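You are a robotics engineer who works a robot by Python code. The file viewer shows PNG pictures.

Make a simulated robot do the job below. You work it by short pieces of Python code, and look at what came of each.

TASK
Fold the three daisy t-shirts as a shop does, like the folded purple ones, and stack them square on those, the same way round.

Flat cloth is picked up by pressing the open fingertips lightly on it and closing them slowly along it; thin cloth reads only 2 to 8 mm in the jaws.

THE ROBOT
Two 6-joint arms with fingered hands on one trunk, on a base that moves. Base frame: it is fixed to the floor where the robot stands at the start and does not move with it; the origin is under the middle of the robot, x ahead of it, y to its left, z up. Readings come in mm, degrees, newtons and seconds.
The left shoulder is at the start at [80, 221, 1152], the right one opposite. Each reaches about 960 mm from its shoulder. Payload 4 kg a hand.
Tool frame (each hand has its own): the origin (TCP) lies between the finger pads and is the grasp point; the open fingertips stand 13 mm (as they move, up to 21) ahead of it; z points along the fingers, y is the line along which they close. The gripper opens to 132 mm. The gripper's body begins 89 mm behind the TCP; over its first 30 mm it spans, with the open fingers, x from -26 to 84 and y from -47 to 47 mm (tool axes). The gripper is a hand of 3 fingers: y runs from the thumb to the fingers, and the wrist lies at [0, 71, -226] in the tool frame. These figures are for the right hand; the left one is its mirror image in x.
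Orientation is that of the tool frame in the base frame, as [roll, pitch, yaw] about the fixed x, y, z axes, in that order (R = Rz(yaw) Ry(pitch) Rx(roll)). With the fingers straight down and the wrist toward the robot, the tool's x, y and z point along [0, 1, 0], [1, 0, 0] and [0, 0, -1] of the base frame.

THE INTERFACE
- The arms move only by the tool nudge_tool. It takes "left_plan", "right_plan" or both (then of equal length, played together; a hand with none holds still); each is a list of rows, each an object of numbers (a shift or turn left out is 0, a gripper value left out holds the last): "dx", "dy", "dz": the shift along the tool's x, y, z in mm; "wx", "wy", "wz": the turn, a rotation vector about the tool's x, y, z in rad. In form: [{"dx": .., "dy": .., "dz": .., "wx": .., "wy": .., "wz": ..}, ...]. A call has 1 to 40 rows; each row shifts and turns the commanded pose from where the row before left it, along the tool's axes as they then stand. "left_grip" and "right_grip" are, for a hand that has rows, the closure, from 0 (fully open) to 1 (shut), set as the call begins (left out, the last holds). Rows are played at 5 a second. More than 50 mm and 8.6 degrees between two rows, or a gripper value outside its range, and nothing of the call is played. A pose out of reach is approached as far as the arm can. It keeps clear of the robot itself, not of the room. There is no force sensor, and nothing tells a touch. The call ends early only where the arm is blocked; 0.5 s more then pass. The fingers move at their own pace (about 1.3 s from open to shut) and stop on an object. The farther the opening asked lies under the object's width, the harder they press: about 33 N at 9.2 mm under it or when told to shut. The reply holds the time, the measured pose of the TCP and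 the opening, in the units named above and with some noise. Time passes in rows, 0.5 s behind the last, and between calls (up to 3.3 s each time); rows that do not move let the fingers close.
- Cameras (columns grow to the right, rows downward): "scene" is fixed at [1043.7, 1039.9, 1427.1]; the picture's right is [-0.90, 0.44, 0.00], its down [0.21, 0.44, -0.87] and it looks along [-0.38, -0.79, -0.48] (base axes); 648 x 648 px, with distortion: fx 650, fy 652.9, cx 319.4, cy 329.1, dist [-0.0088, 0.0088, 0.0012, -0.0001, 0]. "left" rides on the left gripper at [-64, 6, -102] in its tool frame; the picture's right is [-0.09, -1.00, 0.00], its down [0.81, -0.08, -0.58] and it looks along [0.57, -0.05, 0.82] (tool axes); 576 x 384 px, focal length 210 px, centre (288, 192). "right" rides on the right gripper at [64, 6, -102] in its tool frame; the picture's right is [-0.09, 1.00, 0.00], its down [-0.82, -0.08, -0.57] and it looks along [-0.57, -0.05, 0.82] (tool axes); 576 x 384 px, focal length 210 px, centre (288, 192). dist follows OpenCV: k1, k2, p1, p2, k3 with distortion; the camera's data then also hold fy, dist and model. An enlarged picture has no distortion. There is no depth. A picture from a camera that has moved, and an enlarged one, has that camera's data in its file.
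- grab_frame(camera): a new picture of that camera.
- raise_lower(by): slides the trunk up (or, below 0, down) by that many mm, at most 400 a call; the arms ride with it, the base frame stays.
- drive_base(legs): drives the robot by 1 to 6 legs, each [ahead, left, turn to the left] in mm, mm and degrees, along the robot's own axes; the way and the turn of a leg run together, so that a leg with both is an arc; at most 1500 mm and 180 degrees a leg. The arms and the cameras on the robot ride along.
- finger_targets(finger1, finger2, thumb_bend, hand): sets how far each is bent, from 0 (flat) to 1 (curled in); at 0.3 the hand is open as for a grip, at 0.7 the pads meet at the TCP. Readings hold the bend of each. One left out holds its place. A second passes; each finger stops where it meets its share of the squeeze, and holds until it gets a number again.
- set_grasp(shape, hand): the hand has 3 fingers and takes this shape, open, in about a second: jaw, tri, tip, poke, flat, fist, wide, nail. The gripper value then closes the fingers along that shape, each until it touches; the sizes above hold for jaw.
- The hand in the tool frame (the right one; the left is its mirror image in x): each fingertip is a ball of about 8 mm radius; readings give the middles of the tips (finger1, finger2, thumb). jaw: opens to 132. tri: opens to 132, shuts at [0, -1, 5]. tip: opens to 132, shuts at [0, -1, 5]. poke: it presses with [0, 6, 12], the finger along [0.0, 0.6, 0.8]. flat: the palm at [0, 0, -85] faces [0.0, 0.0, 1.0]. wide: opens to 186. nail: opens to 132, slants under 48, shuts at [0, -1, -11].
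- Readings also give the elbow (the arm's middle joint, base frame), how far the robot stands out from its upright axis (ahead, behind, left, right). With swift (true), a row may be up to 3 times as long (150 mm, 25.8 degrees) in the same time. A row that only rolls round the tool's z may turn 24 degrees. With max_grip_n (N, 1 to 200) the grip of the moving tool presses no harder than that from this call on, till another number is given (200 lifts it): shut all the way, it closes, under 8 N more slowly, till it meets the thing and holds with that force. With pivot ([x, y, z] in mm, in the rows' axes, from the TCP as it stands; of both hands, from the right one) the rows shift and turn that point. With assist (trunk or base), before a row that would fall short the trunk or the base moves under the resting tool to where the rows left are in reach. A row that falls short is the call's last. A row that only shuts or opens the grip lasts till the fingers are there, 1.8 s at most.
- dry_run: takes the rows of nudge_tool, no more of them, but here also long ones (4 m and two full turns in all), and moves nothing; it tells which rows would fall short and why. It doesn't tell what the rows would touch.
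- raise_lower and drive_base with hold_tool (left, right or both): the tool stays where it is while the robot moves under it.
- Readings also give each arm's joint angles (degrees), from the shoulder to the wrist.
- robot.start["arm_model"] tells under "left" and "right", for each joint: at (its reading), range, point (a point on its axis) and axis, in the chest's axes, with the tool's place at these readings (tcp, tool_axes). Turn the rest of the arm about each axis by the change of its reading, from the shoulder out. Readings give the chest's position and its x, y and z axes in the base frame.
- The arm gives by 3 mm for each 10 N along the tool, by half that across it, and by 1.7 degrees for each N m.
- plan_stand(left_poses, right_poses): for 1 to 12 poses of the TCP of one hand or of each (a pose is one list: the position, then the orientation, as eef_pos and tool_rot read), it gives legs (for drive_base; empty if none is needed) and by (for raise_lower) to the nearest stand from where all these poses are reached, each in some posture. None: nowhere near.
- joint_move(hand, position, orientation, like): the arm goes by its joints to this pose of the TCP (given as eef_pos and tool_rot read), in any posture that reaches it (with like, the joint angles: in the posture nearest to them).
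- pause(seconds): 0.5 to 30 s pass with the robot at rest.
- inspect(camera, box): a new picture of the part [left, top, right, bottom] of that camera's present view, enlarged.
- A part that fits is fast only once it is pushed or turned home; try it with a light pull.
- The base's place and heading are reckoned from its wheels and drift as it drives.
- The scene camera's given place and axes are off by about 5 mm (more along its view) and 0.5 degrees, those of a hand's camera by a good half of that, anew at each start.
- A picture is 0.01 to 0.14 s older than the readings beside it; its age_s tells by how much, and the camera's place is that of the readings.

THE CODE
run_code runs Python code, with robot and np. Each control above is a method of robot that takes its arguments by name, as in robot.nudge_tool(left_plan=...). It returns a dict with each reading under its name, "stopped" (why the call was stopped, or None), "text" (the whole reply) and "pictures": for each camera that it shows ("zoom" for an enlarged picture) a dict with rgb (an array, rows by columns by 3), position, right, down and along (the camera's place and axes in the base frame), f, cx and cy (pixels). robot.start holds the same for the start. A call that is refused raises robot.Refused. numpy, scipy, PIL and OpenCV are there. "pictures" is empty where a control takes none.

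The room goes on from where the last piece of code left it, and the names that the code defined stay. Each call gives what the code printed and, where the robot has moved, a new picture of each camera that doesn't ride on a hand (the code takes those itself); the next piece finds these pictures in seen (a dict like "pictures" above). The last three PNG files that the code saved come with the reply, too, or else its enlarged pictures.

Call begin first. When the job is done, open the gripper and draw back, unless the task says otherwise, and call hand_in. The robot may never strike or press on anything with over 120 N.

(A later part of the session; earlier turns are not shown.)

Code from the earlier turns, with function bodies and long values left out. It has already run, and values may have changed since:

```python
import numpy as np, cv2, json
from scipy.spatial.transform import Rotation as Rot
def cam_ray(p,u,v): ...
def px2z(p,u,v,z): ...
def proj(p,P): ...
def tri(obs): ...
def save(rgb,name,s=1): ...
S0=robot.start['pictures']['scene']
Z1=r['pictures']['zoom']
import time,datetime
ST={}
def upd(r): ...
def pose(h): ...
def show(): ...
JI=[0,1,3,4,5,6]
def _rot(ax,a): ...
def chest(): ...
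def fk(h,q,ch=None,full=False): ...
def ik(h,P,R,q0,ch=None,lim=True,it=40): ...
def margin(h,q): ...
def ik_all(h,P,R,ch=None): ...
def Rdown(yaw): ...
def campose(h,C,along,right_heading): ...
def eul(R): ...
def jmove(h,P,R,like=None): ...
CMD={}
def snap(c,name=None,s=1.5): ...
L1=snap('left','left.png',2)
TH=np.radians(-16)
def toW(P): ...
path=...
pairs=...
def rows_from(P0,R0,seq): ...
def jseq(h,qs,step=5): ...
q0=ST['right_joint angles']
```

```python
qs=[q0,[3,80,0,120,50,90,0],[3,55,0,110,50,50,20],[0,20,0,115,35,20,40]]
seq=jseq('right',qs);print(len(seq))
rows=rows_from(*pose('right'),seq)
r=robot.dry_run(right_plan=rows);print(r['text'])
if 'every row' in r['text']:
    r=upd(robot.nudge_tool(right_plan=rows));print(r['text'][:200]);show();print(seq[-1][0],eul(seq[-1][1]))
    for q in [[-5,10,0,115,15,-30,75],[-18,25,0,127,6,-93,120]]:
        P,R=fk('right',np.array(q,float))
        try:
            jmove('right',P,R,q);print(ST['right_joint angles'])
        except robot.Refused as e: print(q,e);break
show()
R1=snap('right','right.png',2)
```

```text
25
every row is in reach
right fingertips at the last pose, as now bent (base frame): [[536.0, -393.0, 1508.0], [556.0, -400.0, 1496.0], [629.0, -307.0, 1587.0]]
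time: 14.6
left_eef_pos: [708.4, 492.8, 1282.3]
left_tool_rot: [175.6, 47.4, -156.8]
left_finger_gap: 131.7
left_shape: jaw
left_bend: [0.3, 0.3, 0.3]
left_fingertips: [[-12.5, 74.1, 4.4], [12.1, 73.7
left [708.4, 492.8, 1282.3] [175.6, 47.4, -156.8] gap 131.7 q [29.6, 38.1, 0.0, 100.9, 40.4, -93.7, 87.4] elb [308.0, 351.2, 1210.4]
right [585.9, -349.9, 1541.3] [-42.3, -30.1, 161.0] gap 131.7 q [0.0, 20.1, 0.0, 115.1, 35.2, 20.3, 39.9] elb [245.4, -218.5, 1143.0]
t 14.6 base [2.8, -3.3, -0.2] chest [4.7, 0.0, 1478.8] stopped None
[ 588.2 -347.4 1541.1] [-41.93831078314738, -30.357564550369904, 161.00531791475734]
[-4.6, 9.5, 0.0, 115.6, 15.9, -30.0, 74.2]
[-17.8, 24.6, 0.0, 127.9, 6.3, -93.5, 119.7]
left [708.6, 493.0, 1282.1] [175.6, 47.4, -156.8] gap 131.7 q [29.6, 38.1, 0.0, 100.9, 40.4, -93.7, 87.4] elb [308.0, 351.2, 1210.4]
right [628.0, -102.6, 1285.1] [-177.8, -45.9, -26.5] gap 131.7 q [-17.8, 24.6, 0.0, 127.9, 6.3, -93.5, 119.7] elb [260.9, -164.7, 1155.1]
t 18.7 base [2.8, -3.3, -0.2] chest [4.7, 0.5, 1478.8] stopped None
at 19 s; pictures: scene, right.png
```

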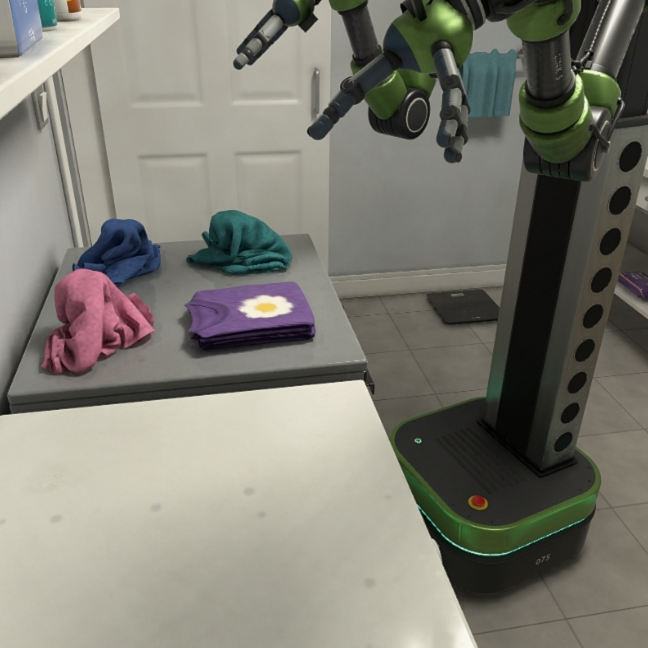

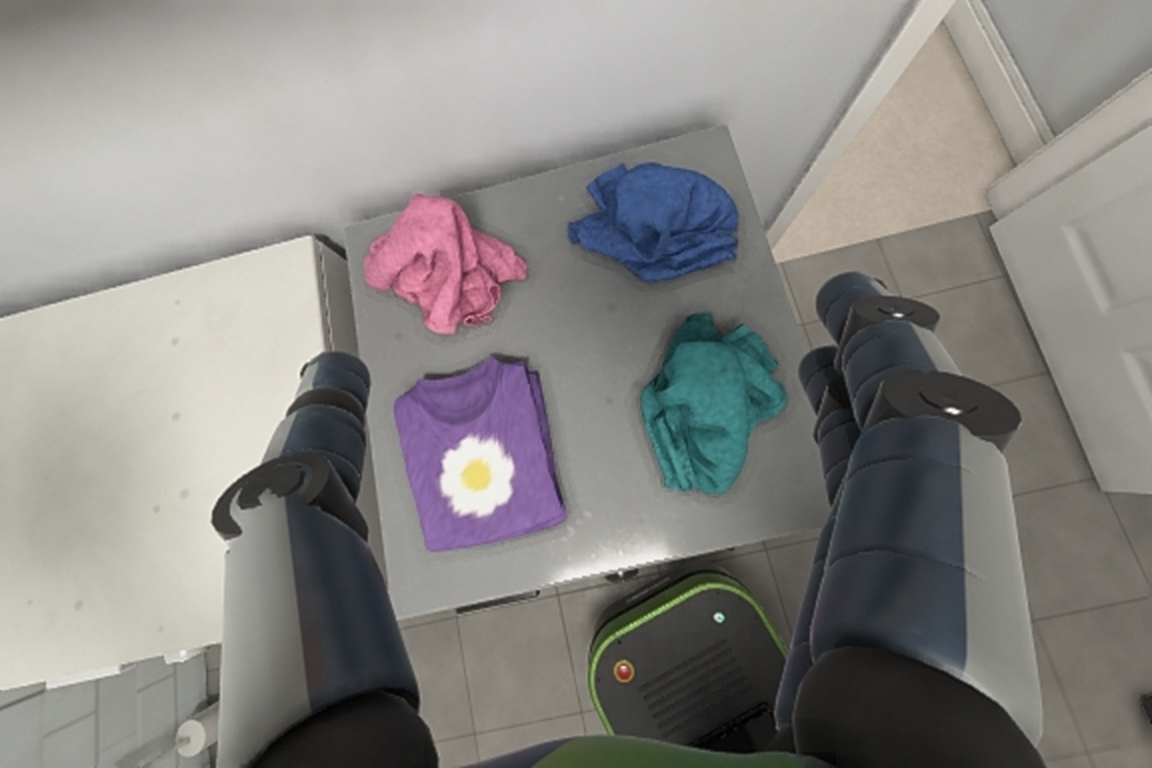

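```python
WOFF=np.zeros(3)
def Rz(a):
    c,s=np.cos(a),np.sin(a);return np.array([[c,-s,0],[s,c,0],[0,0,1.]])
def toW(P): return (np.array(P,float)-WOFF)@Rz(TH)
def toB(W): return np.array(W,float)@Rz(TH).T+WOFF
TH0=TH
def picW(p,scene=False):
    # returns the picture with its camera data in the work frame (u to wall, v left)
    q=dict(p);M=Rz(TH0 if scene else TH)
    q['position']=(np.array(p['position'])-(0 if scene else WOFF))@M
    for k in('right','down','along'): q[k]=np.array(p[k])@M
    return q
def grab(c):
    return picW(robot.grab_frame(camera=c)['pictures'][c],c=='scene')
def zoom(c,box):
    return picW(robot.inspect(camera=c,box=[int(round(b)) for b in box])['pictures']['zoom'],c=='scene')
def zoomW(c,u0,u1,v0,v1,z=850,z1=None,p=None):
    p=p or grab(c);H,W=p['rgb'].shape[:2]
    px=proj(p,[[u,v,zz] for u in(u0,u1) for v in(v0,v1) for zz in(z,z1 or z)])
    lo=np.clip(px.min(0),0,[W,H]);hi=np.clip(px.max(0),0,[W,H])
    return zoom(c,[lo[0],lo[1],hi[0],hi[1]])
def ortho(ps,u0,u1,v0,v1,z=850,s=1.6,name=None,grid=50,marks=None,gain=1.0):
    if isinstance(ps,dict): ps=[ps]
    H=int((u1-u0)*s);W=int((v1-v0)*s)
    vv,uu=np.meshgrid(v1-(np.arange(W)+.5)/s,u1-(np.arange(H)+.5)/s)
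    P=np.stack([uu.ravel(),vv.ravel(),np.full(uu.size,float(z))],1)
    out=np.zeros((H,W,3),np.uint8)
    for p in ps:
        px=proj(p,P).astype(np.float32);h,w=p['rgb'].shape[:2]
        ok=((P-p['position'])@p['along']>0)&(px[:,0]>1)&(px[:,0]<w-2)&(px[:,1]>1)&(px[:,1]<h-2)
        im=cv2.remap(np.ascontiguousarray(p['rgb']),px[:,0].reshape(H,W)-.5,px[:,1].reshape(H,W)-.5,cv2.INTER_CUBIC)
        ok=ok.reshape(H,W);out[ok]=im[ok]
    if gain!=1: out=np.clip(255*(out/255.)**(1/gain),0,255).astype(np.uint8)
    raw=out.copy()
    if grid:
        for u in range(int(np.ceil(u0/grid)*grid),int(u1)+1,grid):
            y=int((u1-u)*s);cv2.putText(out,str(u),(2,y+4),0,.45,(255,0,0),1,cv2.LINE_AA)
            for v in range(int(np.ceil(v0/grid)*grid),int(v1)+1,grid):
                x=int((v1-v)*s);cv2.drawMarker(out,(x,y),(0,0,0),0,7,1)
        for v in range(int(np.ceil(v0/grid)*grid),int(v1)+1,grid):
            x=int((v1-v)*s);cv2.putText(out,str(v),(x-14,H-5),0,.45,(255,0,0),1,cv2.LINE_AA)
    for m in marks or []:
        cv2.circle(out,(int((v1-m[1])*s),int((u1-m[0])*s)),5,(255,255,0),1,cv2.LINE_AA)
    if name: save(out,name)
    return raw
pr=grab('right')
zs=zoomW('right',510,830,60,370,850,900,pr);print(zs['rgb'].shape,zs['f'])
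save(zs['rgb'],'z1.png',1.3)
ortho([pr,zs],500,840,40,390,890,2.6,'o1.png',grid=20*0+50)
zz=zoomW('right',470,1060,-230,400,850,None,pr)
ortho([pr,zz],460,1070,-240,420,850,1.5,'o2.png')
Z1W=picW(Z1,True);ZS_stack=zs
```

```text
(384, 576, 3) 509.3
at 19 s; pictures: z1.png, o1.png, o2.png
```

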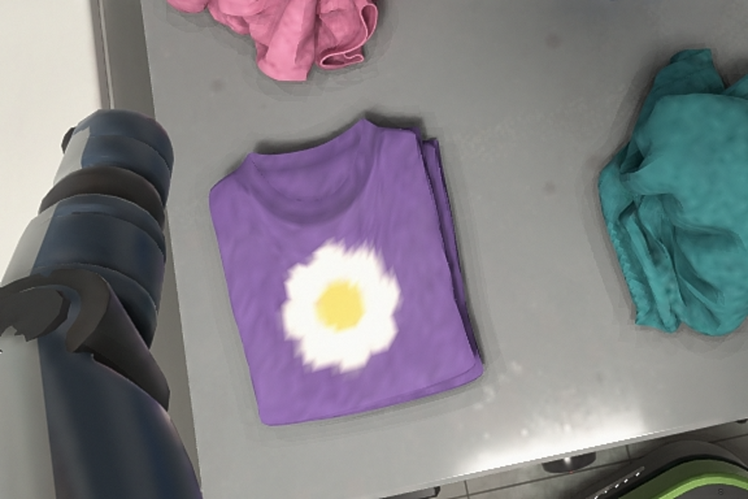

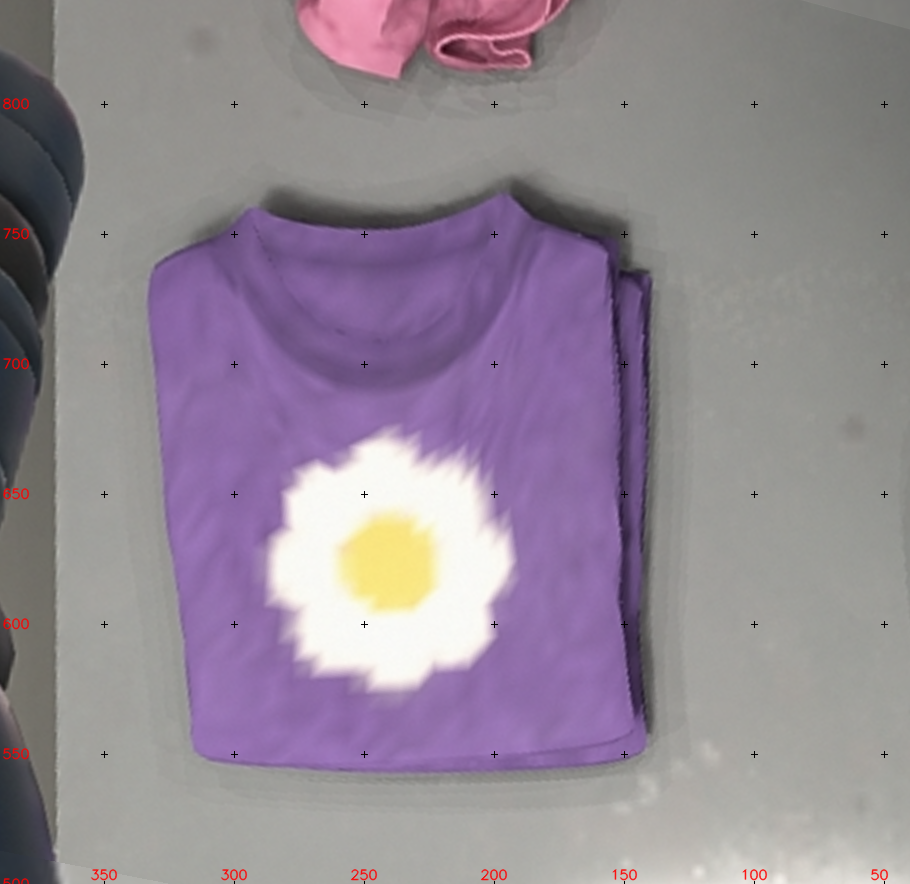

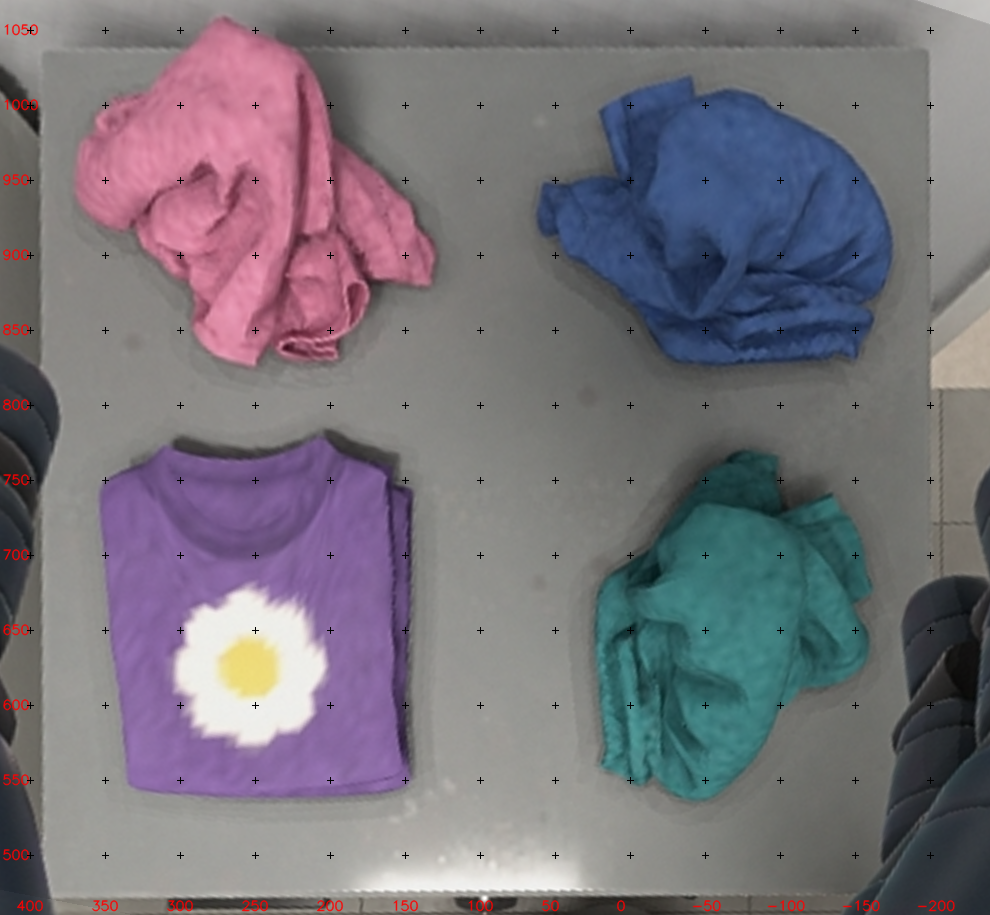

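```python
S0W=picW(S0,True)
for n,a,b in[('tipR',(39,265),(365,119)),('tipL',(51,369),(247,154)),('daisy',(369,274),(339,305)),('shL',(110,394),(210,195)),('shR',(86,209),(412,131)),('foldL',(560,338),(262,422)),('foldR',(482,170),(474,365))]:
    print(n,*tri([(Z1W,*a),(ZS_stack,b[0]/1.3,b[1]/1.3)]))
def poseW(h):
    P,R=pose(h);return toW(P),Rz(TH).T@R
def interp(P0,R0,P1,R1,step=40,astep=7.5,n=None):
    ang=np.degrees(Rot.from_matrix(R0.T@R1).magnitude())
    n=n or max(1,int(np.ceil(max(np.linalg.norm(P1-P0)/step,ang/astep))))
    w=Rot.from_matrix(R0.T@R1).as_rotvec()
    return [(P0+(P1-P0)*k/n,R0@Rot.from_rotvec(w*k/n).as_matrix()) for k in range(1,n+1)]
P0,R0=pose('right')
ax=Rz(TH)@np.array([0,-1,0.])
R1_=Rot.from_rotvec(ax*np.radians(50)).as_matrix()@R0
P1=toB([600,70,1420])
print(ik('right',P1,R1_,ST['right_joint angles']))
rows=rows_from(P0,R0,interp(P0,R0,P1,R1_))
print(robot.dry_run(right_plan=rows)['text'])
upd(robot.nudge_tool(right_plan=rows));show();print(P1,eul(R1_))
R2=grab('right');save(R2['rgb'],'right.png',2)
L1W=picW(L1)
for a in[(55,580),(100,650),(0,420),(140,420)]: print('toilet',px2z(L1W,a[0]/2,a[1]/2,420))
for a in[(525,730),(560,675),(600,673),(690,745)]: print('base',px2z(L1W,a[0]/2,a[1]/2,200))
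for a in[(590,680),(610,620),(700,570),(740,575),(785,640)]: print('base',px2z(pr,a[0]/2,a[1]/2,280))
```

```text
tipR [770.8 195.6 885.1] [3.8, 3.8]
tipL [765.2 297.5 886.6] [3.9, 3.9]
daisy [626.5 240.8 891.4] [2.3, 2.3]
shL [739.3 331.2 890.8] [5.5, 5.5]
shR [748.7 157.9 893.7] [3.6, 3.6]
foldL [553.3 314.3 891.4] [1.4, 1.4]
foldR [561.8 146.9 894.7] [2.6, 2.6]
(array([-26.4,  10.1,   0. , 138.5,  -9.9, -49.5,  97.5]), np.float64(2.9446137252044765e-07))
every row is in reach
right fingertips at the last pose, as now bent (base frame): [[572.0, -170.0, 1422.0], [576.0, -168.0, 1398.0], [626.0, -31.0, 1431.0]]
left [708.4, 493.0, 1282.3] [175.6, 47.4, -156.8] gap 131.7 q [29.5, 38.1, 0.0, 100.7, 40.4, -93.7, 87.3] elb [308.0, 351.2, 1210.4]
right [595.2, -100.2, 1418.8] [-57.4, -80.2, -143.9] gap 131.7 q [-26.4, 9.7, 0.0, 139.0, -10.4, -49.5, 98.3] elb [171.3, -176.4, 1116.3]
t 20.7 base [2.8, -3.3, -0.2] chest [3.3, 1.1, 1480.7] stopped None
[ 596.1  -98.1 1420. ] [-53.96419558613188, -80.32469778578694, -147.01030372126783]
toilet [-407.3 1257.6  420. ]
toilet [-410.1 1073.2  420. ]
toilet [-323.  1651.6  420. ]
toilet [ -96.1 1432.1  420. ]
base [ 22.7 287.4 200. ]
base [167.5 313.9 200. ]
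base [243.  245.9 200. ]
base [289.9 -21.6 200. ]
base [114.1 254.6 280. ]
base [234.5 176.4 280. ]
base [303.5 -66.8 280. ]
base [ 273.7 -157.   280. ]
base [ 115.9 -216.7  280. ]
at 21 s; pictures: scene, right.png
```

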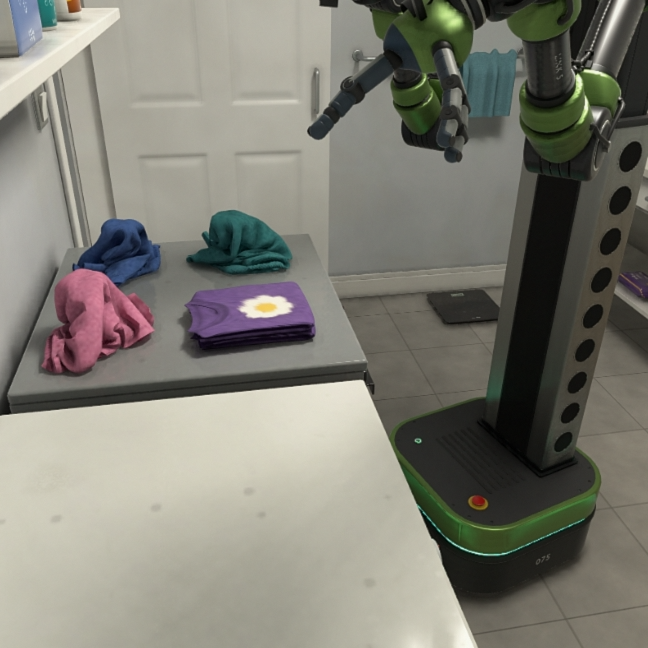

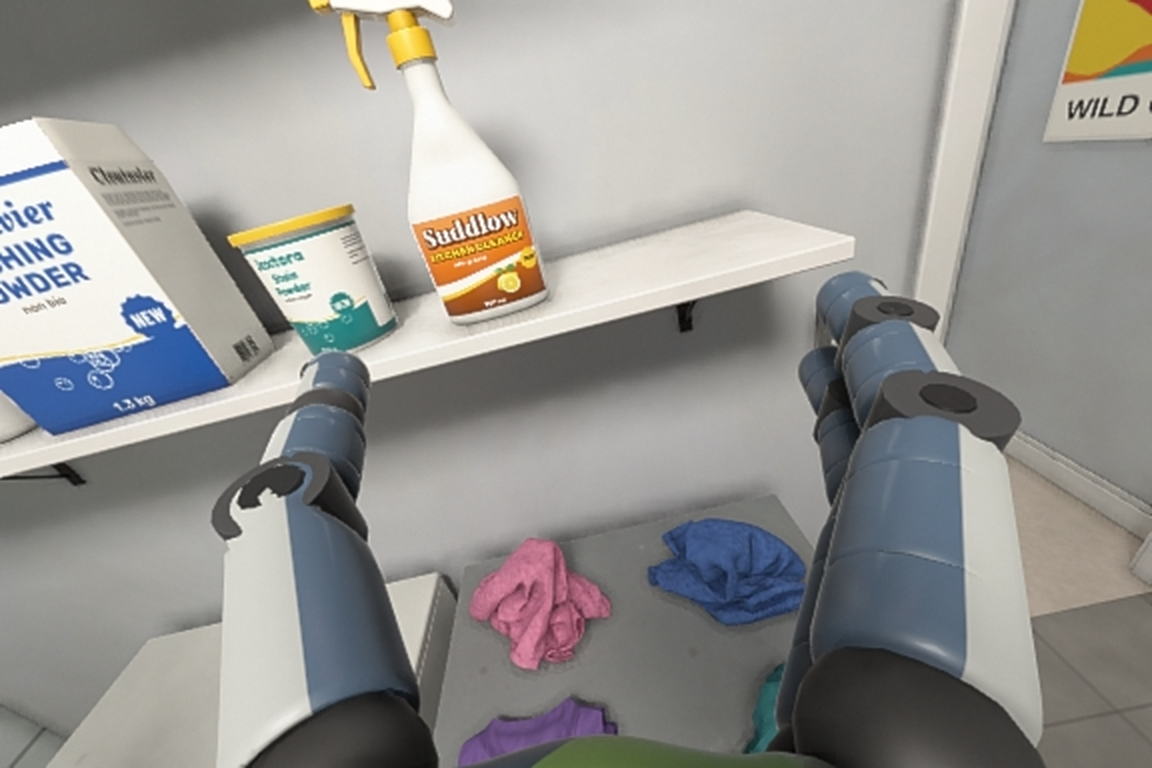

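```python
print('shelf',*tri([(S0W,119,8),(R2,427,118.5)]))
Psh=tri([(S0W,119,8),(R2,427,118.5)])[0]
for a in[(745,210),(0,458),(400,355)]: print(px2z(R2,a[0]/2,a[1]/2,Psh[2]))
Z=dict(dx=0.)
for sh in['jaw','tri','tip']:
    upd(robot.set_grasp(shape=sh,hand='right'));print(sh,ST['right_finger_gap'],ST['right_fingertips'])
    for g in([.3,.5,.6,.7,.8,.9,1.] if sh=='jaw' else [.6,.8,1.]):
        t=time.time();upd(robot.nudge_tool(right_plan=[Z],right_grip=g));print('  ',g,ST['right_finger_gap'],ST['right_fingertips'],ST['right_bend'],ST['time'],round(time.time()-t,1))
    p=grab('right');save(p['rgb'],sh+'.png',1.2)
upd(robot.set_grasp(shape='jaw',hand='right'))
```

```text
shelf [ 855.2 -182.1 1353.9] [5.6, 5.6]
[1044.6 -168.9 1353.9]
[ 833.9  611.9 1353.9]
[ 834.6  225.9 1353.9]
jaw 131.7 [[12.3, 73.8, 5.0], [-11.6, 74.0, 5.6], [0.0, -74.8, 4.0]]
   0.3 91.8 [[11.8, 53.4, 5.4], [-12.4, 53.7, 4.9], [0.1, -55.6, 4.2]] [0.42, 0.42, 0.42] 23.1 1.8
   0.5 65.7 [[12.1, 40.8, 5.1], [-12.3, 40.2, 4.5], [0.0, -42.9, 4.3]] [0.5, 0.5, 0.5] 24.4 1.8
   0.6 51.4 [[11.8, 34.1, 6.3], [-11.7, 33.6, 5.3], [-0.9, -34.4, 4.0]] [0.54, 0.54, 0.54] 25.5 1.6
   0.7 37.4 [[11.3, 26.4, 5.1], [-11.6, 25.7, 5.6], [-0.7, -26.3, 2.8]] [0.59, 0.59, 0.59] 26.4 1.0
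   0.8 24.6 [[11.5, 17.8, 4.5], [-12.1, 18.1, 4.2], [0.4, -17.3, 2.3]] [0.64, 0.64, 0.63] 27.3 1.3
   0.9 13.8 [[11.7, 10.9, 2.3], [-12.5, 11.5, 3.0], [0.4, -8.8, 0.3]] [0.69, 0.69, 0.67] 28.6 1.7
   1.0 0.0 [[11.6, 0.8, 1.5], [-12.1, 0.2, 1.8], [0.0, 3.4, -1.0]] [0.74, 0.74, 0.75] 29.8 1.9
tri 131.2 [[11.8, 65.9, 7.7], [-11.8, 66.7, 8.2], [-0.1, -70.7, 5.6]]
   0.6 44.6 [[11.6, 28.4, 3.8], [-11.6, 29.5, 4.2], [0.2, -28.0, 3.4]] [0.58, 0.58, 0.57] 32.4 1.8
   0.8 24.7 [[11.8, 19.9, 5.3], [-12.0, 20.2, 4.9], [0.1, -19.9, 4.5]] [0.63, 0.63, 0.62] 33.8 1.5
   1.0 0.1 [[12.7, -0.9, 2.0], [-12.3, -0.5, 2.1], [0.1, 2.9, -1.6]] [0.74, 0.74, 0.76] 35.4 1.9
tip 130.9 [[11.7, 64.0, 8.9], [-12.1, 64.2, 9.4], [-0.3, -67.5, 7.0]]
   0.6 51.7 [[11.5, 34.2, 5.8], [-12.7, 34.3, 5.2], [0.1, -35.0, 3.4]] [0.54, 0.54, 0.54] 38.3 2.2
   0.8 24.5 [[12.0, 19.6, 5.3], [-11.4, 20.2, 5.1], [-0.6, -20.5, 3.6]] [0.63, 0.63, 0.62] 39.6 1.4
   1.0 0.0 [[12.2, -0.3, 2.4], [-11.8, -0.6, 2.0], [-0.1, 2.2, -0.9]] [0.74, 0.74, 0.76] 41.2 1.8
at 42 s; pictures: scene, jaw.png, tri.png, tip.png
```

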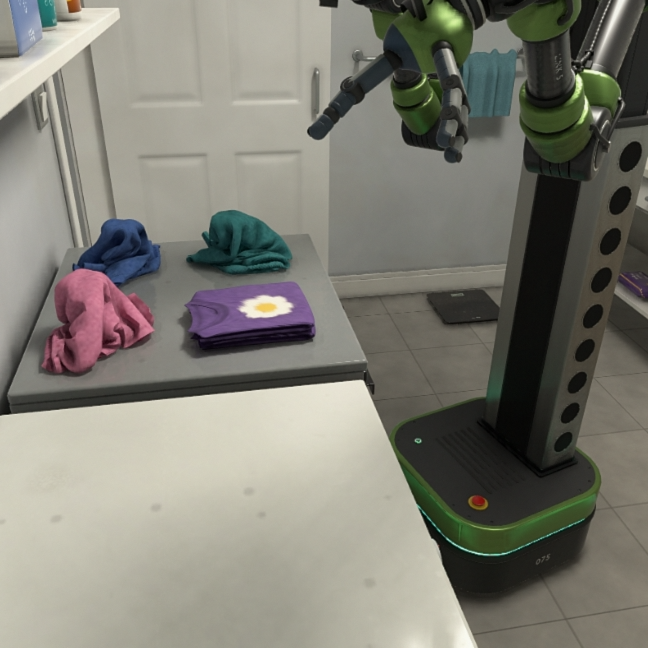

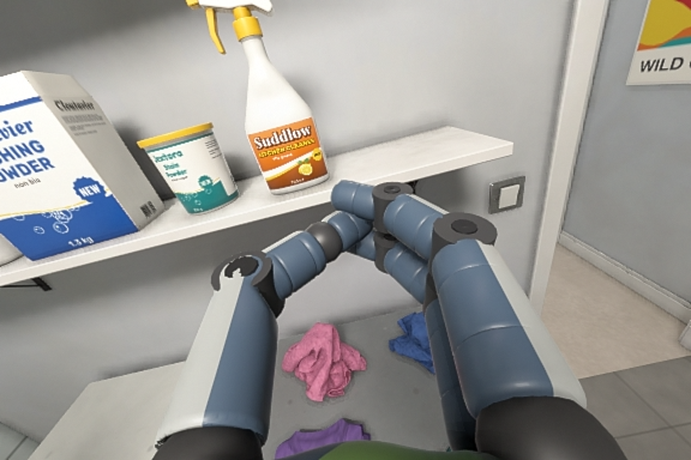

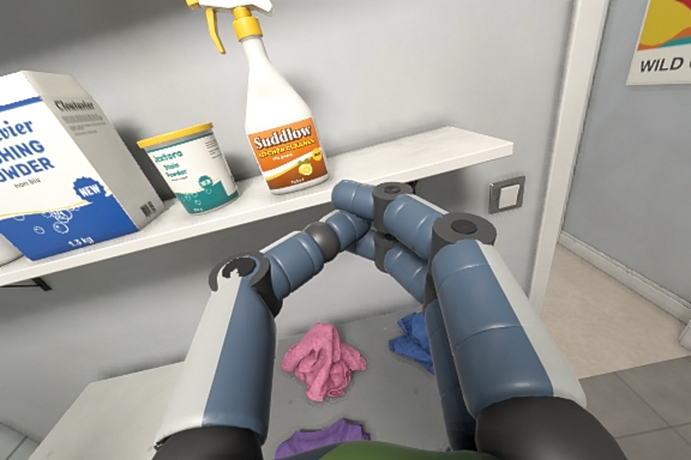

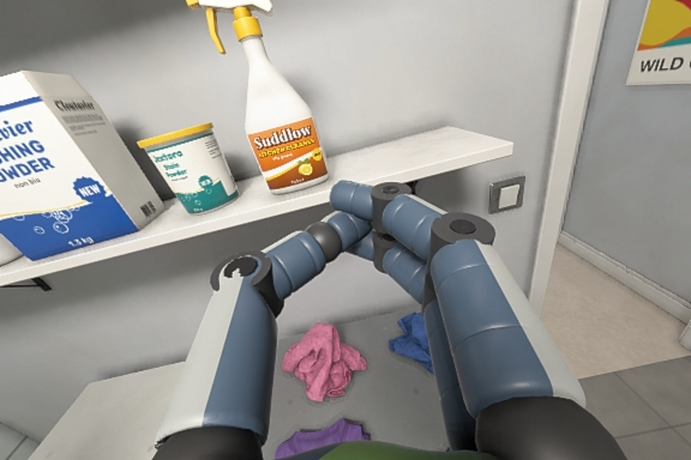

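```python
pl=picW(dict(position=np.array([509,594,1160.]),right=np.array([-0.9309,-0.0244,-0.3644]),down=np.array([-0.3125,0.5696,0.7602]),along=np.array([0.1891,0.8216,-0.5377]),f=209.6,cx=288,cy=192))
for a in[(400,173),(430,130),(470,107),(550,83),(576,100)]: print('toilet',px2z(pl,*a,420))
for a in[(440,80),(470,66),(495,75)]: print('toilet foot',px2z(pl,*a,0))
for a in[(305,40),(314,70),(290,117)]: print('basket',px2z(pl,*a,400))
def RD(yaw,tilt=0,toward=0):
    # fingers down, tool y at heading yaw; then fingers lean by tilt toward heading 'toward'
    a=np.radians(toward);ax=np.array([np.sin(a),-np.cos(a),0])
    return Rot.from_rotvec(ax*np.radians(tilt)).as_matrix()@Rdown(yaw)
def WB(P,R): return toB(P),Rz(TH)@R
def cmdW(h): return toW(CMD[h][0]),Rz(TH).T@CMD[h][1]
def sync(*hs):
    for h in hs or('left','right'): CMD[h]=pose(h)
def boxd(p,lo,hi): return np.linalg.norm(np.maximum(np.maximum(np.array(lo)-p,p-np.array(hi)),0))
OBS={'shelf':([830,-200,1325],[1100,1100,1750]),'wall':([1048,-600,0],[1400,1700,2500]),'tops':([470,-215,0],[1100,1050,850])}
def spheres(h,q,ch=None):
    P,R,pts,_=fk(h,q,ch,True);sx=-1 if h=='left' else 1
    S=[('tip',P+R@[0,0,-5],18),('fing',P+R@[0,45,-60],25),('thumb',P+R@[0,-45,-60],22),('hand',P+R@[0,0,-125],58),('cam',P+R@[sx*66,6,-110],30),('flange',P+R@[0,30,-175],55),('wrist',pts[4],72),('elbow',pts[2],72)]
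    for s in(.25,.5,.75): S.append(('fore',pts[2]*(1-s)+pts[4]*s,58))
    return S
def clear(h,q,ch=None):
    best=(1e9,'')
    for n,p,r in spheres(h,q,ch):
        w=toW(p)
        for o,(lo,hi) in OBS.items():
            if o=='tops' and n=='tip': continue
            d=boxd(w,lo,hi)-r
            if d<best[0]: best=(round(d),n+'/'+o)
    return best
def build(L,R,step,astep,start=None):
    wp={h:w for h,w in(('left',L),('right',R)) if w is not None}
    for h in wp:
        if isinstance(wp[h],tuple): wp[h]=[wp[h]]
    cur={h:(start[h] if start else CMD[h]) for h in wp};seq={h:[] for h in wp}
    N=len(next(iter(wp.values())))
    for i in range(N):
        tg={}
        for h in wp:
            P,Rm=wp[h][i];tg[h]=(toB(P),cur[h][1] if Rm is None else Rz(TH)@Rm)
        st=step[i] if isinstance(step,(list,tuple)) else step
        n=max(len(interp(*cur[h],*tg[h],st,astep)) for h in wp)
        for h in wp: seq[h]+=interp(*cur[h],*tg[h],n=n);cur[h]=tg[h]
    return seq
def checkseq(seq,ch=None,q0=None):
    ok=True;info={}
    for h in seq:
        q=np.array(q0[h] if q0 else ST[h+'_joint angles'],float);mm=(1e9,);cl=(1e9,'');emax=0
        for k,(P,Rm) in enumerate(seq[h]):
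            q,e=ik(h,P,Rm,q,ch);emax=max(emax,e);mm=min(mm,(round(margin(h,q)),k));cl=min(cl,clear(h,q,ch))
        info[h]=dict(n=len(seq[h]),err=round(float(emax)*300,1),margin=mm,clear=cl,q=np.round(q).astype(int).tolist())
        if emax>0.01 or cl[0]<8: ok=False
    return ok,info
def go(L=None,R=None,step=40,astep=7.5,gl=None,gr=None,force=False,dry=False,quiet=True,**kw):
    seq=build(L,R,step,astep);ok,info=checkseq(seq)
    if dry or not ok or not quiet: print('check',ok,info)
    rows={h:rows_from(*CMD[h],seq[h]) for h in seq};n=len(next(iter(rows.values())))
    if n<=40 and not kw.get('swift') and not force:
        t=robot.dry_run(**{h+'_plan':rows[h] for h in rows})['text']
        if 'fall short' in t: print(t);ok=False
    if dry: return ok
    if not ok and not force: raise RuntimeError('not played')
    for i in range(0,n,40):
        a={h+'_plan':rows[h][i:i+40] for h in rows}
        if gl is not None: a['left_grip']=gl
        if gr is not None: a['right_grip']=gr
        r=upd(robot.nudge_tool(**a,**kw))
        for h in rows: CMD[h]=seq[h][min(i+40,n)-1]
        if r['stopped']:
            print('STOPPED',r['stopped'],r['text'][:300]);sync(*rows);raise RuntimeError('stopped')
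    for h in rows:
        d=pose(h)[0]-CMD[h][0]
        if np.linalg.norm(d)>5: print('dev',h,d@Rz(TH))
    return r
def grip(gl=None,gr=None,n=1,**kw):
    a={}
    if gl is not None: a['left_plan']=[dict(dx=0.)]*n;a['left_grip']=gl
    if gr is not None: a['right_plan']=[dict(dx=0.)]*n;a['right_grip']=gr
    return upd(robot.nudge_tool(**a,**kw))
def showW():
    for h in('left','right'):
        P,R=poseW(h);print(h,P,'cmd',cmdW(h)[0],'yaw',round(np.degrees(np.arctan2(R[1,1],R[0,1]))),'z',np.round(R[:,2]*100),'gap',ST[h+'_finger_gap'],'q',np.round(np.array(ST[h+'_joint angles'])[JI]))
    b=ST['robot x, y, heading'];print('t',ST['time'],'base',toW([b[0],b[1],0])[:2],round(b[2]-np.degrees(TH),1),'chest z',ST['chest position'][2])
sync()
def chW(u,v,z,hd=0): return (toB([u,v,z]),Rz(TH+np.radians(hd)))
for cz in(1300,1370,1440):
    print('chest',cz)
    for yaw,tilt in((90,0),(130,0),(160,0),(90,20),(130,20)):
        s=''
        for u in range(500,1001,50):
            q,e=ik('left',*WB([u,150,860],RD(yaw,tilt,0)),[0,20,0,80,30,-80,120],chW(100,0,cz))
            s+=' %3s'%(int(margin('left',q)) if e<.003 else '--')
        print('  ',yaw,tilt,s)
```

```text
toilet [-115.7 1311.9  420. ]
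toilet [ -49.1 1089.3  420. ]
toilet [-75.7 973.3 420. ]
toilet [-163.1  845.5  420. ]
toilet [-248.4  848.6  420. ]
toilet foot [-101.1 1087.9    0. ]
toilet foot [-153.   995.6    0. ]
toilet foot [-259.3  981.4    0. ]
basket [ 471.6 1040.5  400. ]
basket [ 408.1 1110.5  400. ]
basket [ 428.8 1341.3  400. ]
chest 1300
   90 0   --   0   1   3   6  10  15  24  --  --  --
   130 0   13  20  21  23  26  29  34  40  29  --  --
   160 0    0   1   2   3   4   5   6   8  11  --  --
   90 20   10  15  16  17  18  21  24  29  35  --  --
   130 20    7  13  20  27  36  44  46  49  53  39  --
chest 1370
   90 0    8   8   9  11  14  18  24  --  --  --  --
   130 0   21  28  32  33  35  38  43  44  --  --  --
   160 0    1   3   4   5   6   7   9  11  16  --  --
   90 20   19  25  25  25  27  29  32  37  28  --  --
   130 20   17  22  29  36  45  51  53  56  48  --  --
chest 1440
   90 0   17  17  18  20  23  27  21  --  --  --  --
   130 0   32  38  41  42  44  46  49   8  --  --  --
   160 0    3   4   6   7   8  10  12  15  --  --  --
   90 20   30  34  34  34  36  38  42  37  --  --  --
   130 20   28  34  40  47  56  59  62  51  24  --  --
at 42 s; pictures: none, as the robot has not moved
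```

```python
def jgo(h,qs,**kw):
    seq=jseq(h,[ST[h+'_joint angles']]+list(qs));sync(h)
    ok,info=checkseq({h:seq})
    if not ok: print(info);raise RuntimeError('no')
    rows=rows_from(*CMD[h],seq)
    for i in range(0,len(rows),40):
        t=robot.dry_run(**{h+'_plan':rows[i:i+40]})['text']
        if 'fall short' in t: print(t);raise RuntimeError('no')
        r=upd(robot.nudge_tool(**{h+'_plan':rows[i:i+40]},**kw))
        if r['stopped']: print(r['stopped']);sync(h);raise RuntimeError('stopped')
    CMD[h]=seq[-1]
q=np.array(ST['left_joint angles']);q[0]=85;q[5]=-105
print(toW(fk('left',q)[0]))
jgo('left',[q]);showW()
L2=grab('left');save(L2['rgb'],'left.png',1.7)
ortho(L2,-600,600,300,1400,420,0.8,'o1.png',grid=100)
```

```text
[ -40.1  881.8 1257.6]
left [ -36.6  885.7 1255.6] cmd [ -37.   883.  1252.9] yaw -178 z [-12.  62. -77.] gap 131.7 q [  85.   38.  101.   40. -105.   87.]
right [ 599.7   68.  1418.7] cmd [ 599.8   68.1 1418.8] yaw -95 z [ 99. -10.   9.] gap 131.9 q [-26.  10. 139. -10. -49.  98.]
t 46.0 base [ 3.6 -2.4] 15.8 chest z 1479.4
at 46 s; pictures: scene, left.png, o1.png
```

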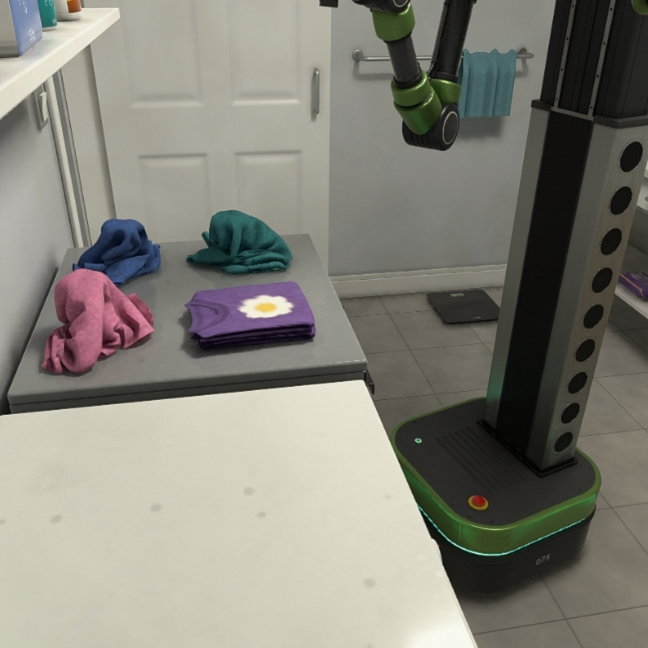

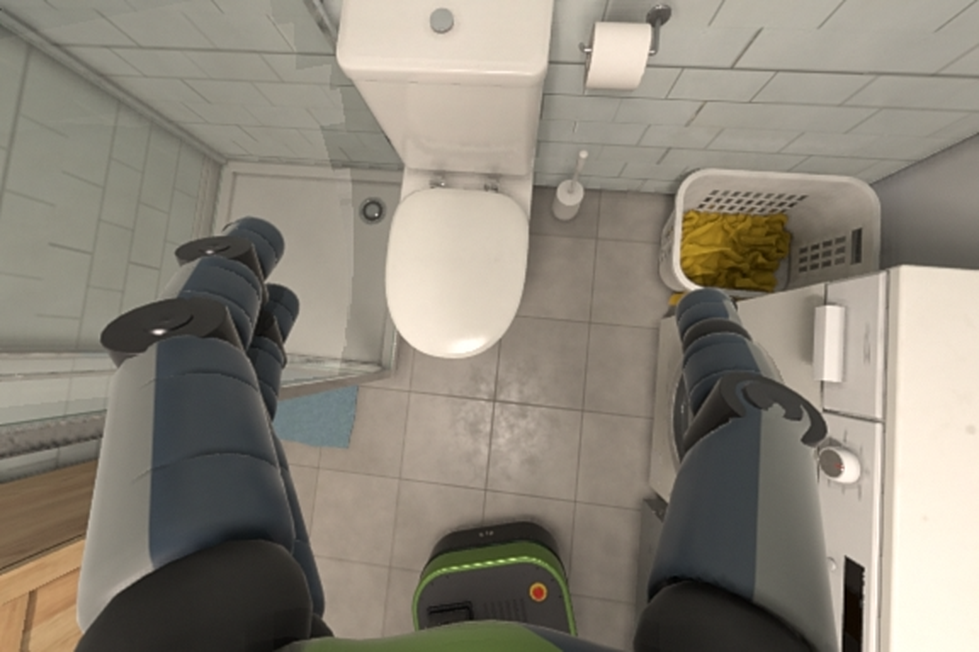

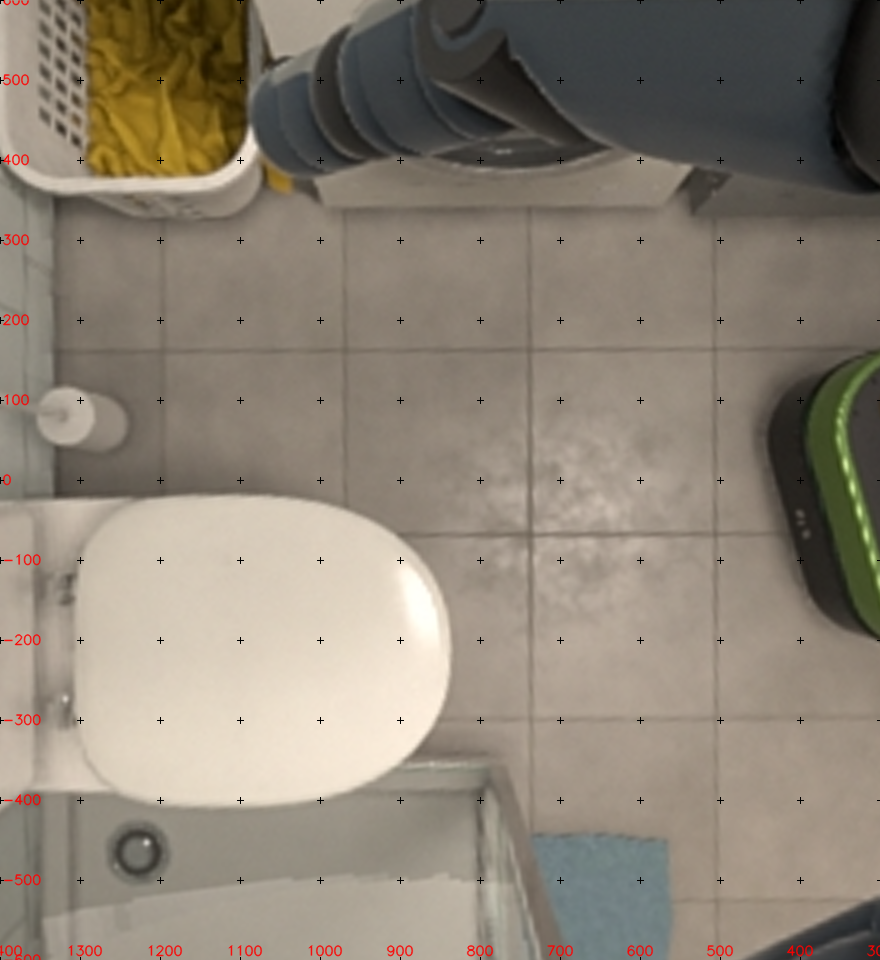

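```python
def baseW():
    b=ST['robot x, y, heading'];p=toW([b[0],b[1],0]);return np.array([p[0],p[1],b[2]-np.degrees(TH)])
def drive(u,v,hd=0,**kw):
    b=baseW();legs=[]
    if abs(hd-b[2])>0.7: legs.append([0,0,float(hd-b[2])]);h=hd
    else: h=b[2]
    d=Rz(np.radians(h)).T@np.array([u-b[0],v-b[1],0])
    if np.linalg.norm(d)>2: legs.append([float(d[0]),float(d[1]),0])
    if not legs: return
    r=upd(robot.drive_base(legs=legs,**kw));sync()
    if r['stopped']: print('STOPPED',r['stopped'])
    print('base',baseW())
def trunk(z,**kw):
    r=upd(robot.raise_lower(by=float(z-ST['chest position'][2]),**kw));sync()
    if r['stopped']: print('STOPPED',r['stopped'])
jgo('left',[[10,20,0,110,35,-95,110]])
jgo('right',[[5,20,0,110,35,-95,110]])
showW()
drive(20,0,0)
drive(60,555,0)
showW()
```

```text
left [ 543.8  435.3 1125.7] cmd [ 540.7  433.3 1126.1] yaw 130 z [ 33.  24. -91.] gap 131.7 q [ 10.  20. 110.  35. -94. 110.]
right [ 679.1  -30.7 1125.7] cmd [ 677.3  -31.5 1124.6] yaw -93 z [ 40.   1. -92.] gap 131.9 q [  5.  20. 110.  35. -95. 110.]
t 54.3 base [ 3.6 -2.4] 15.8 chest z 1480.8
base [19.1  1.4  0.1]
base [ 58.1 567.9  -0.1]
left [ 700.1  835.5 1125.8] cmd [ 700.1  835.5 1125.8] yaw 114 z [ 38.  14. -91.] gap 131.7 q [ 10.  20. 110.  35. -94. 110.]
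right [ 703.2  349.5 1125.3] cmd [ 703.2  349.5 1125.3] yaw -109 z [ 39. -10. -92.] gap 131.9 q [  5.  20. 110.  35. -95. 110.]
t 60.1 base [ 58.1 567.9] -0.1 chest z 1479.6
at 60 s; pictures: scene
```

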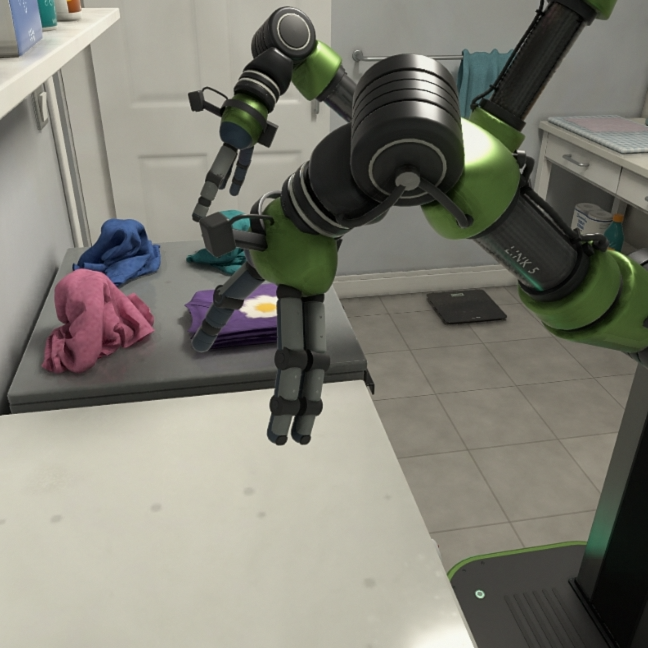

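```python
def survey_pose(h,u,v,z,hd=None,along=(0,0,-1)):
    if hd is None: hd=-70 if h=='left' else -110
    return campose(h,[u,v,z],along,hd)
upd(robot.set_grasp(shape='wide',hand='left'))
go(L=survey_pose('left',720,745,1330,-80),quiet=False)
pl=grab('left');save(pl['rgb'],'left.png',1.7)
ortho(pl,450,1080,400,1080,850,1.3,'o1.png')
SP=np.array([px2z(L1W,a/2,b/2,850) for a,b in[(650,374),(621,358),(702,315),(757,263),(506,349),(538,441),(568,162),(788,239),(479,303)]])
print(SP)
showW()
```

```text
check True {'left': {'n': 4, 'err': 0.0, 'margin': (14, 3), 'clear': (84, 'cam/shelf'), 'q': [1, 27, 0, 113, 35, -101, 100]}}
[[696.3 671.6 850. ]
 [684.  714.6 850. ]
 [810.2 679.7 850. ]
 [927.1 678.  850. ]
 [580.2 832.2 850. ]
 [526.4 711.  850. ]
 [846.6 987.  850. ]
 [989.7 671.5 850. ]
 [598.1 907.9 850. ]]
left [ 725.7  747.  1208.4] cmd [ 725.2  744.7 1209.6] yaw 96 z [ 57.   9. -82.] gap 186.0 q [   1.   26.  114.   36. -101.  100.]
right [ 703.1  352.3 1126.5] cmd [ 703.2  349.5 1125.3] yaw -109 z [ 39. -10. -92.] gap 131.9 q [  5.  20. 110.  35. -95. 110.]
t 62.6 base [ 58.1 568.1] -0.1 chest z 1480.1
at 63 s; pictures: scene, left.png, o1.png
```

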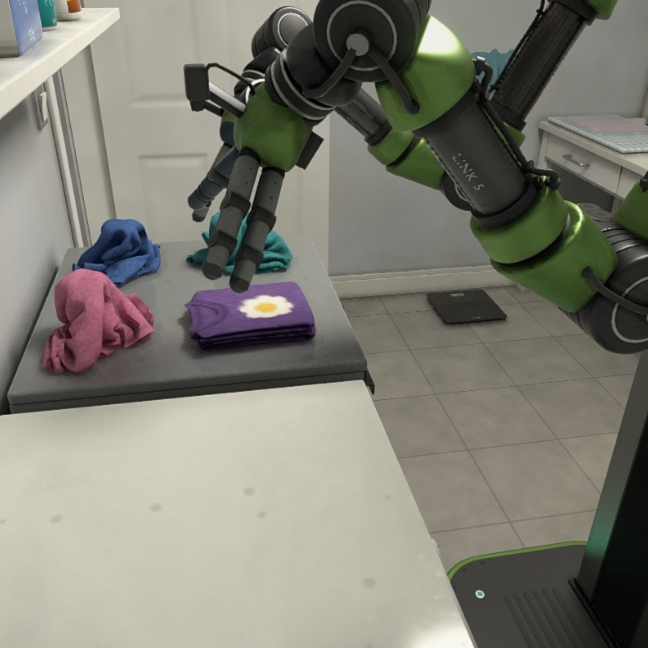

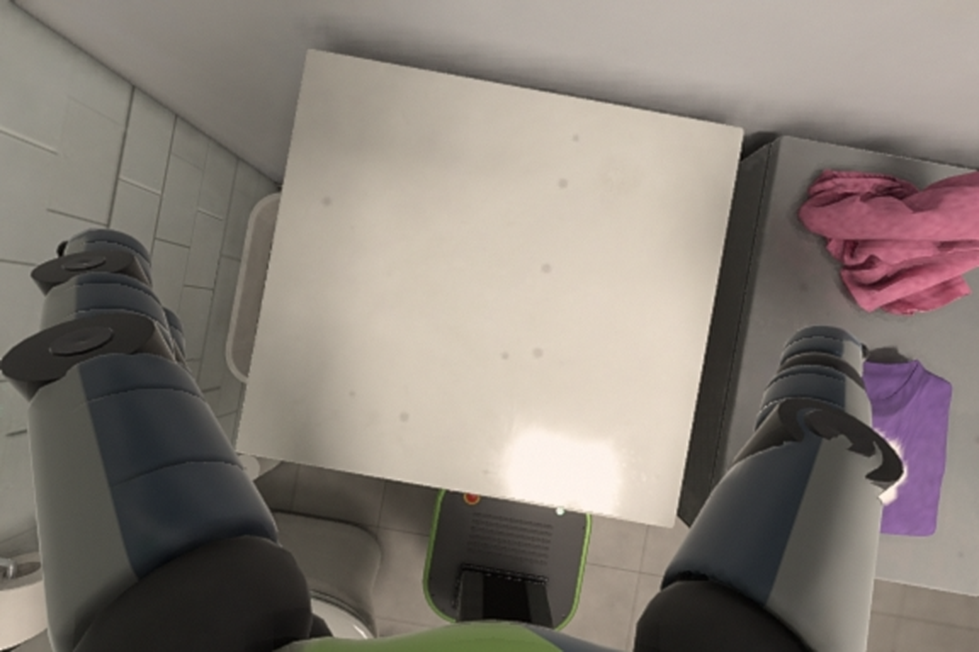

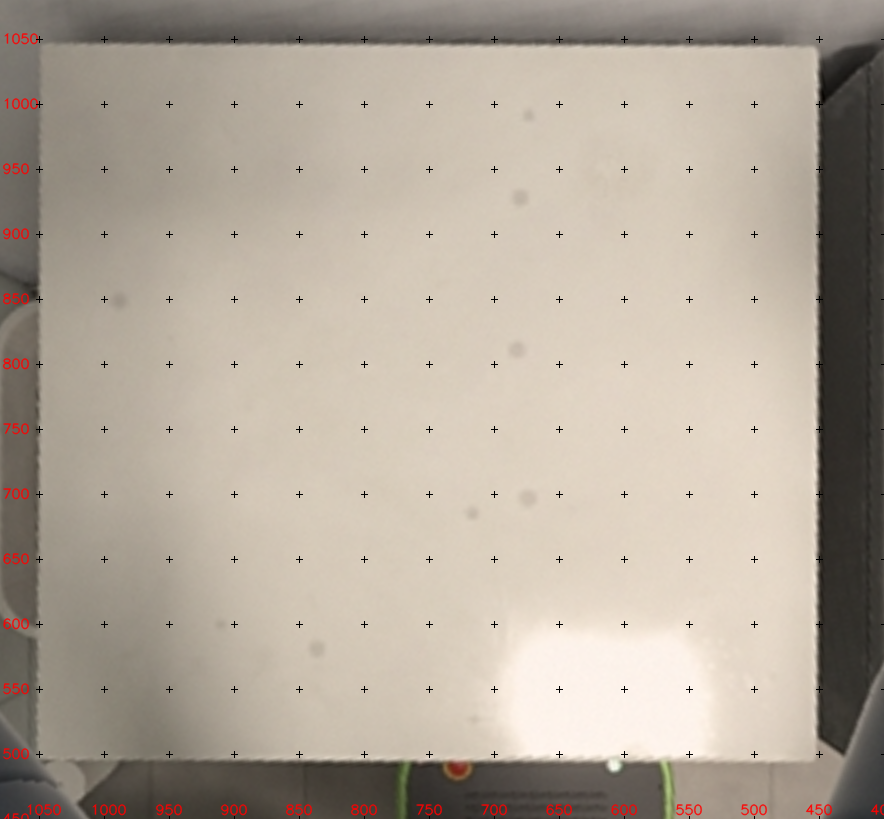

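```python
def findspots(p,pts,z=850,r=22):
    out=[]
    for s in pts:
        im=ortho(p,s[0]-r,s[0]+r,s[1]-r,s[1]+r,z,3,grid=0).astype(float).mean(2)
        g=cv2.GaussianBlur(im,(0,0),25)-cv2.GaussianBlur(im,(0,0),7);g[:15]=g[-15:]=0;g[:,:15]=g[:,-15:]=0
        y,x=np.unravel_index(g.argmax(),g.shape)
        w=np.clip(g-g.max()*.6,0,None);yy,xx=np.mgrid[:g.shape[0],:g.shape[1]];w*=((yy-y)**2+(xx-x)**2<400)
        out.append([s[0]+r-((w*yy).sum()/w.sum()+.5)/3,s[1]+r-((w*xx).sum()/w.sum()+.5)/3,z])
    return np.array(out)
idx=[0,1,2,3,4,6]
zl=zoomW('left',550,1000,640,1010)
SPL=findspots(zl,SP[idx]);print(SPL)
PARK={'left':([520,1000,1200],RD(120,20,0)),'right':([520,250,1200],RD(-110,20,0))}
upd(robot.set_grasp(shape='wide',hand='right'))
go(L=PARK['left'])
go(R=survey_pose('right',700,680,1330,-75),quiet=False)
zr=zoomW('right',550,1000,640,1010)
SPR=findspots(zr,SP[idx]);print(SPR-SPL)
pr=grab('right');ortho(pr,450,1080,400,1080,850,1.3,'o1.png')
SPS=findspots(S0W,SP[idx[:5]]);print(SPS-SPL[:5])
ortho(S0W,450,1080,-240,900,850,.9,'o2.png',grid=100)
```

```text
[[696.8 674.  850. ]
 [684.7 716.5 850. ]
 [811.  682.1 850. ]
 [927.9 679.7 850. ]
 [580.8 836.1 850. ]
 [848.2 988.  850. ]]
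check False {'left': {'n': 9, 'err': 33.8, 'margin': (0, 6), 'clear': (103, 'cam/shelf'), 'q': [45, 20, 0, 126, 67, -115, 117]}}
left hand would fall short: row 8, 9 (row 8: joint 5 at its end (1 is at the shoulder); short by 37.0 mm and 3.0 degrees; the last pose is in reach with the trunk moved by 100.0 mm; with assist the robot looks for a place from which the rows are in reach)
left fingertips at the last pose, as now bent (base frame): [[761.0, 922.0, 1196.0], [739.0, 916.0, 1190.0], [793.0, 722.0, 1231.0]]
Traceback (most recent call last):
  File "code18", line 16, in <module>
    go(L=PARK['left'])
    ~~^^^^^^^^^^^^^^^^
  File "code14", line 61, in go
    if not ok and not force: raise RuntimeError('not played')
                             ^^^^^^^^^^^^^^^^^^^^^^^^^^^^^^^^
RuntimeError: not played
at 64 s; pictures: scene, 077_zoom.png
```

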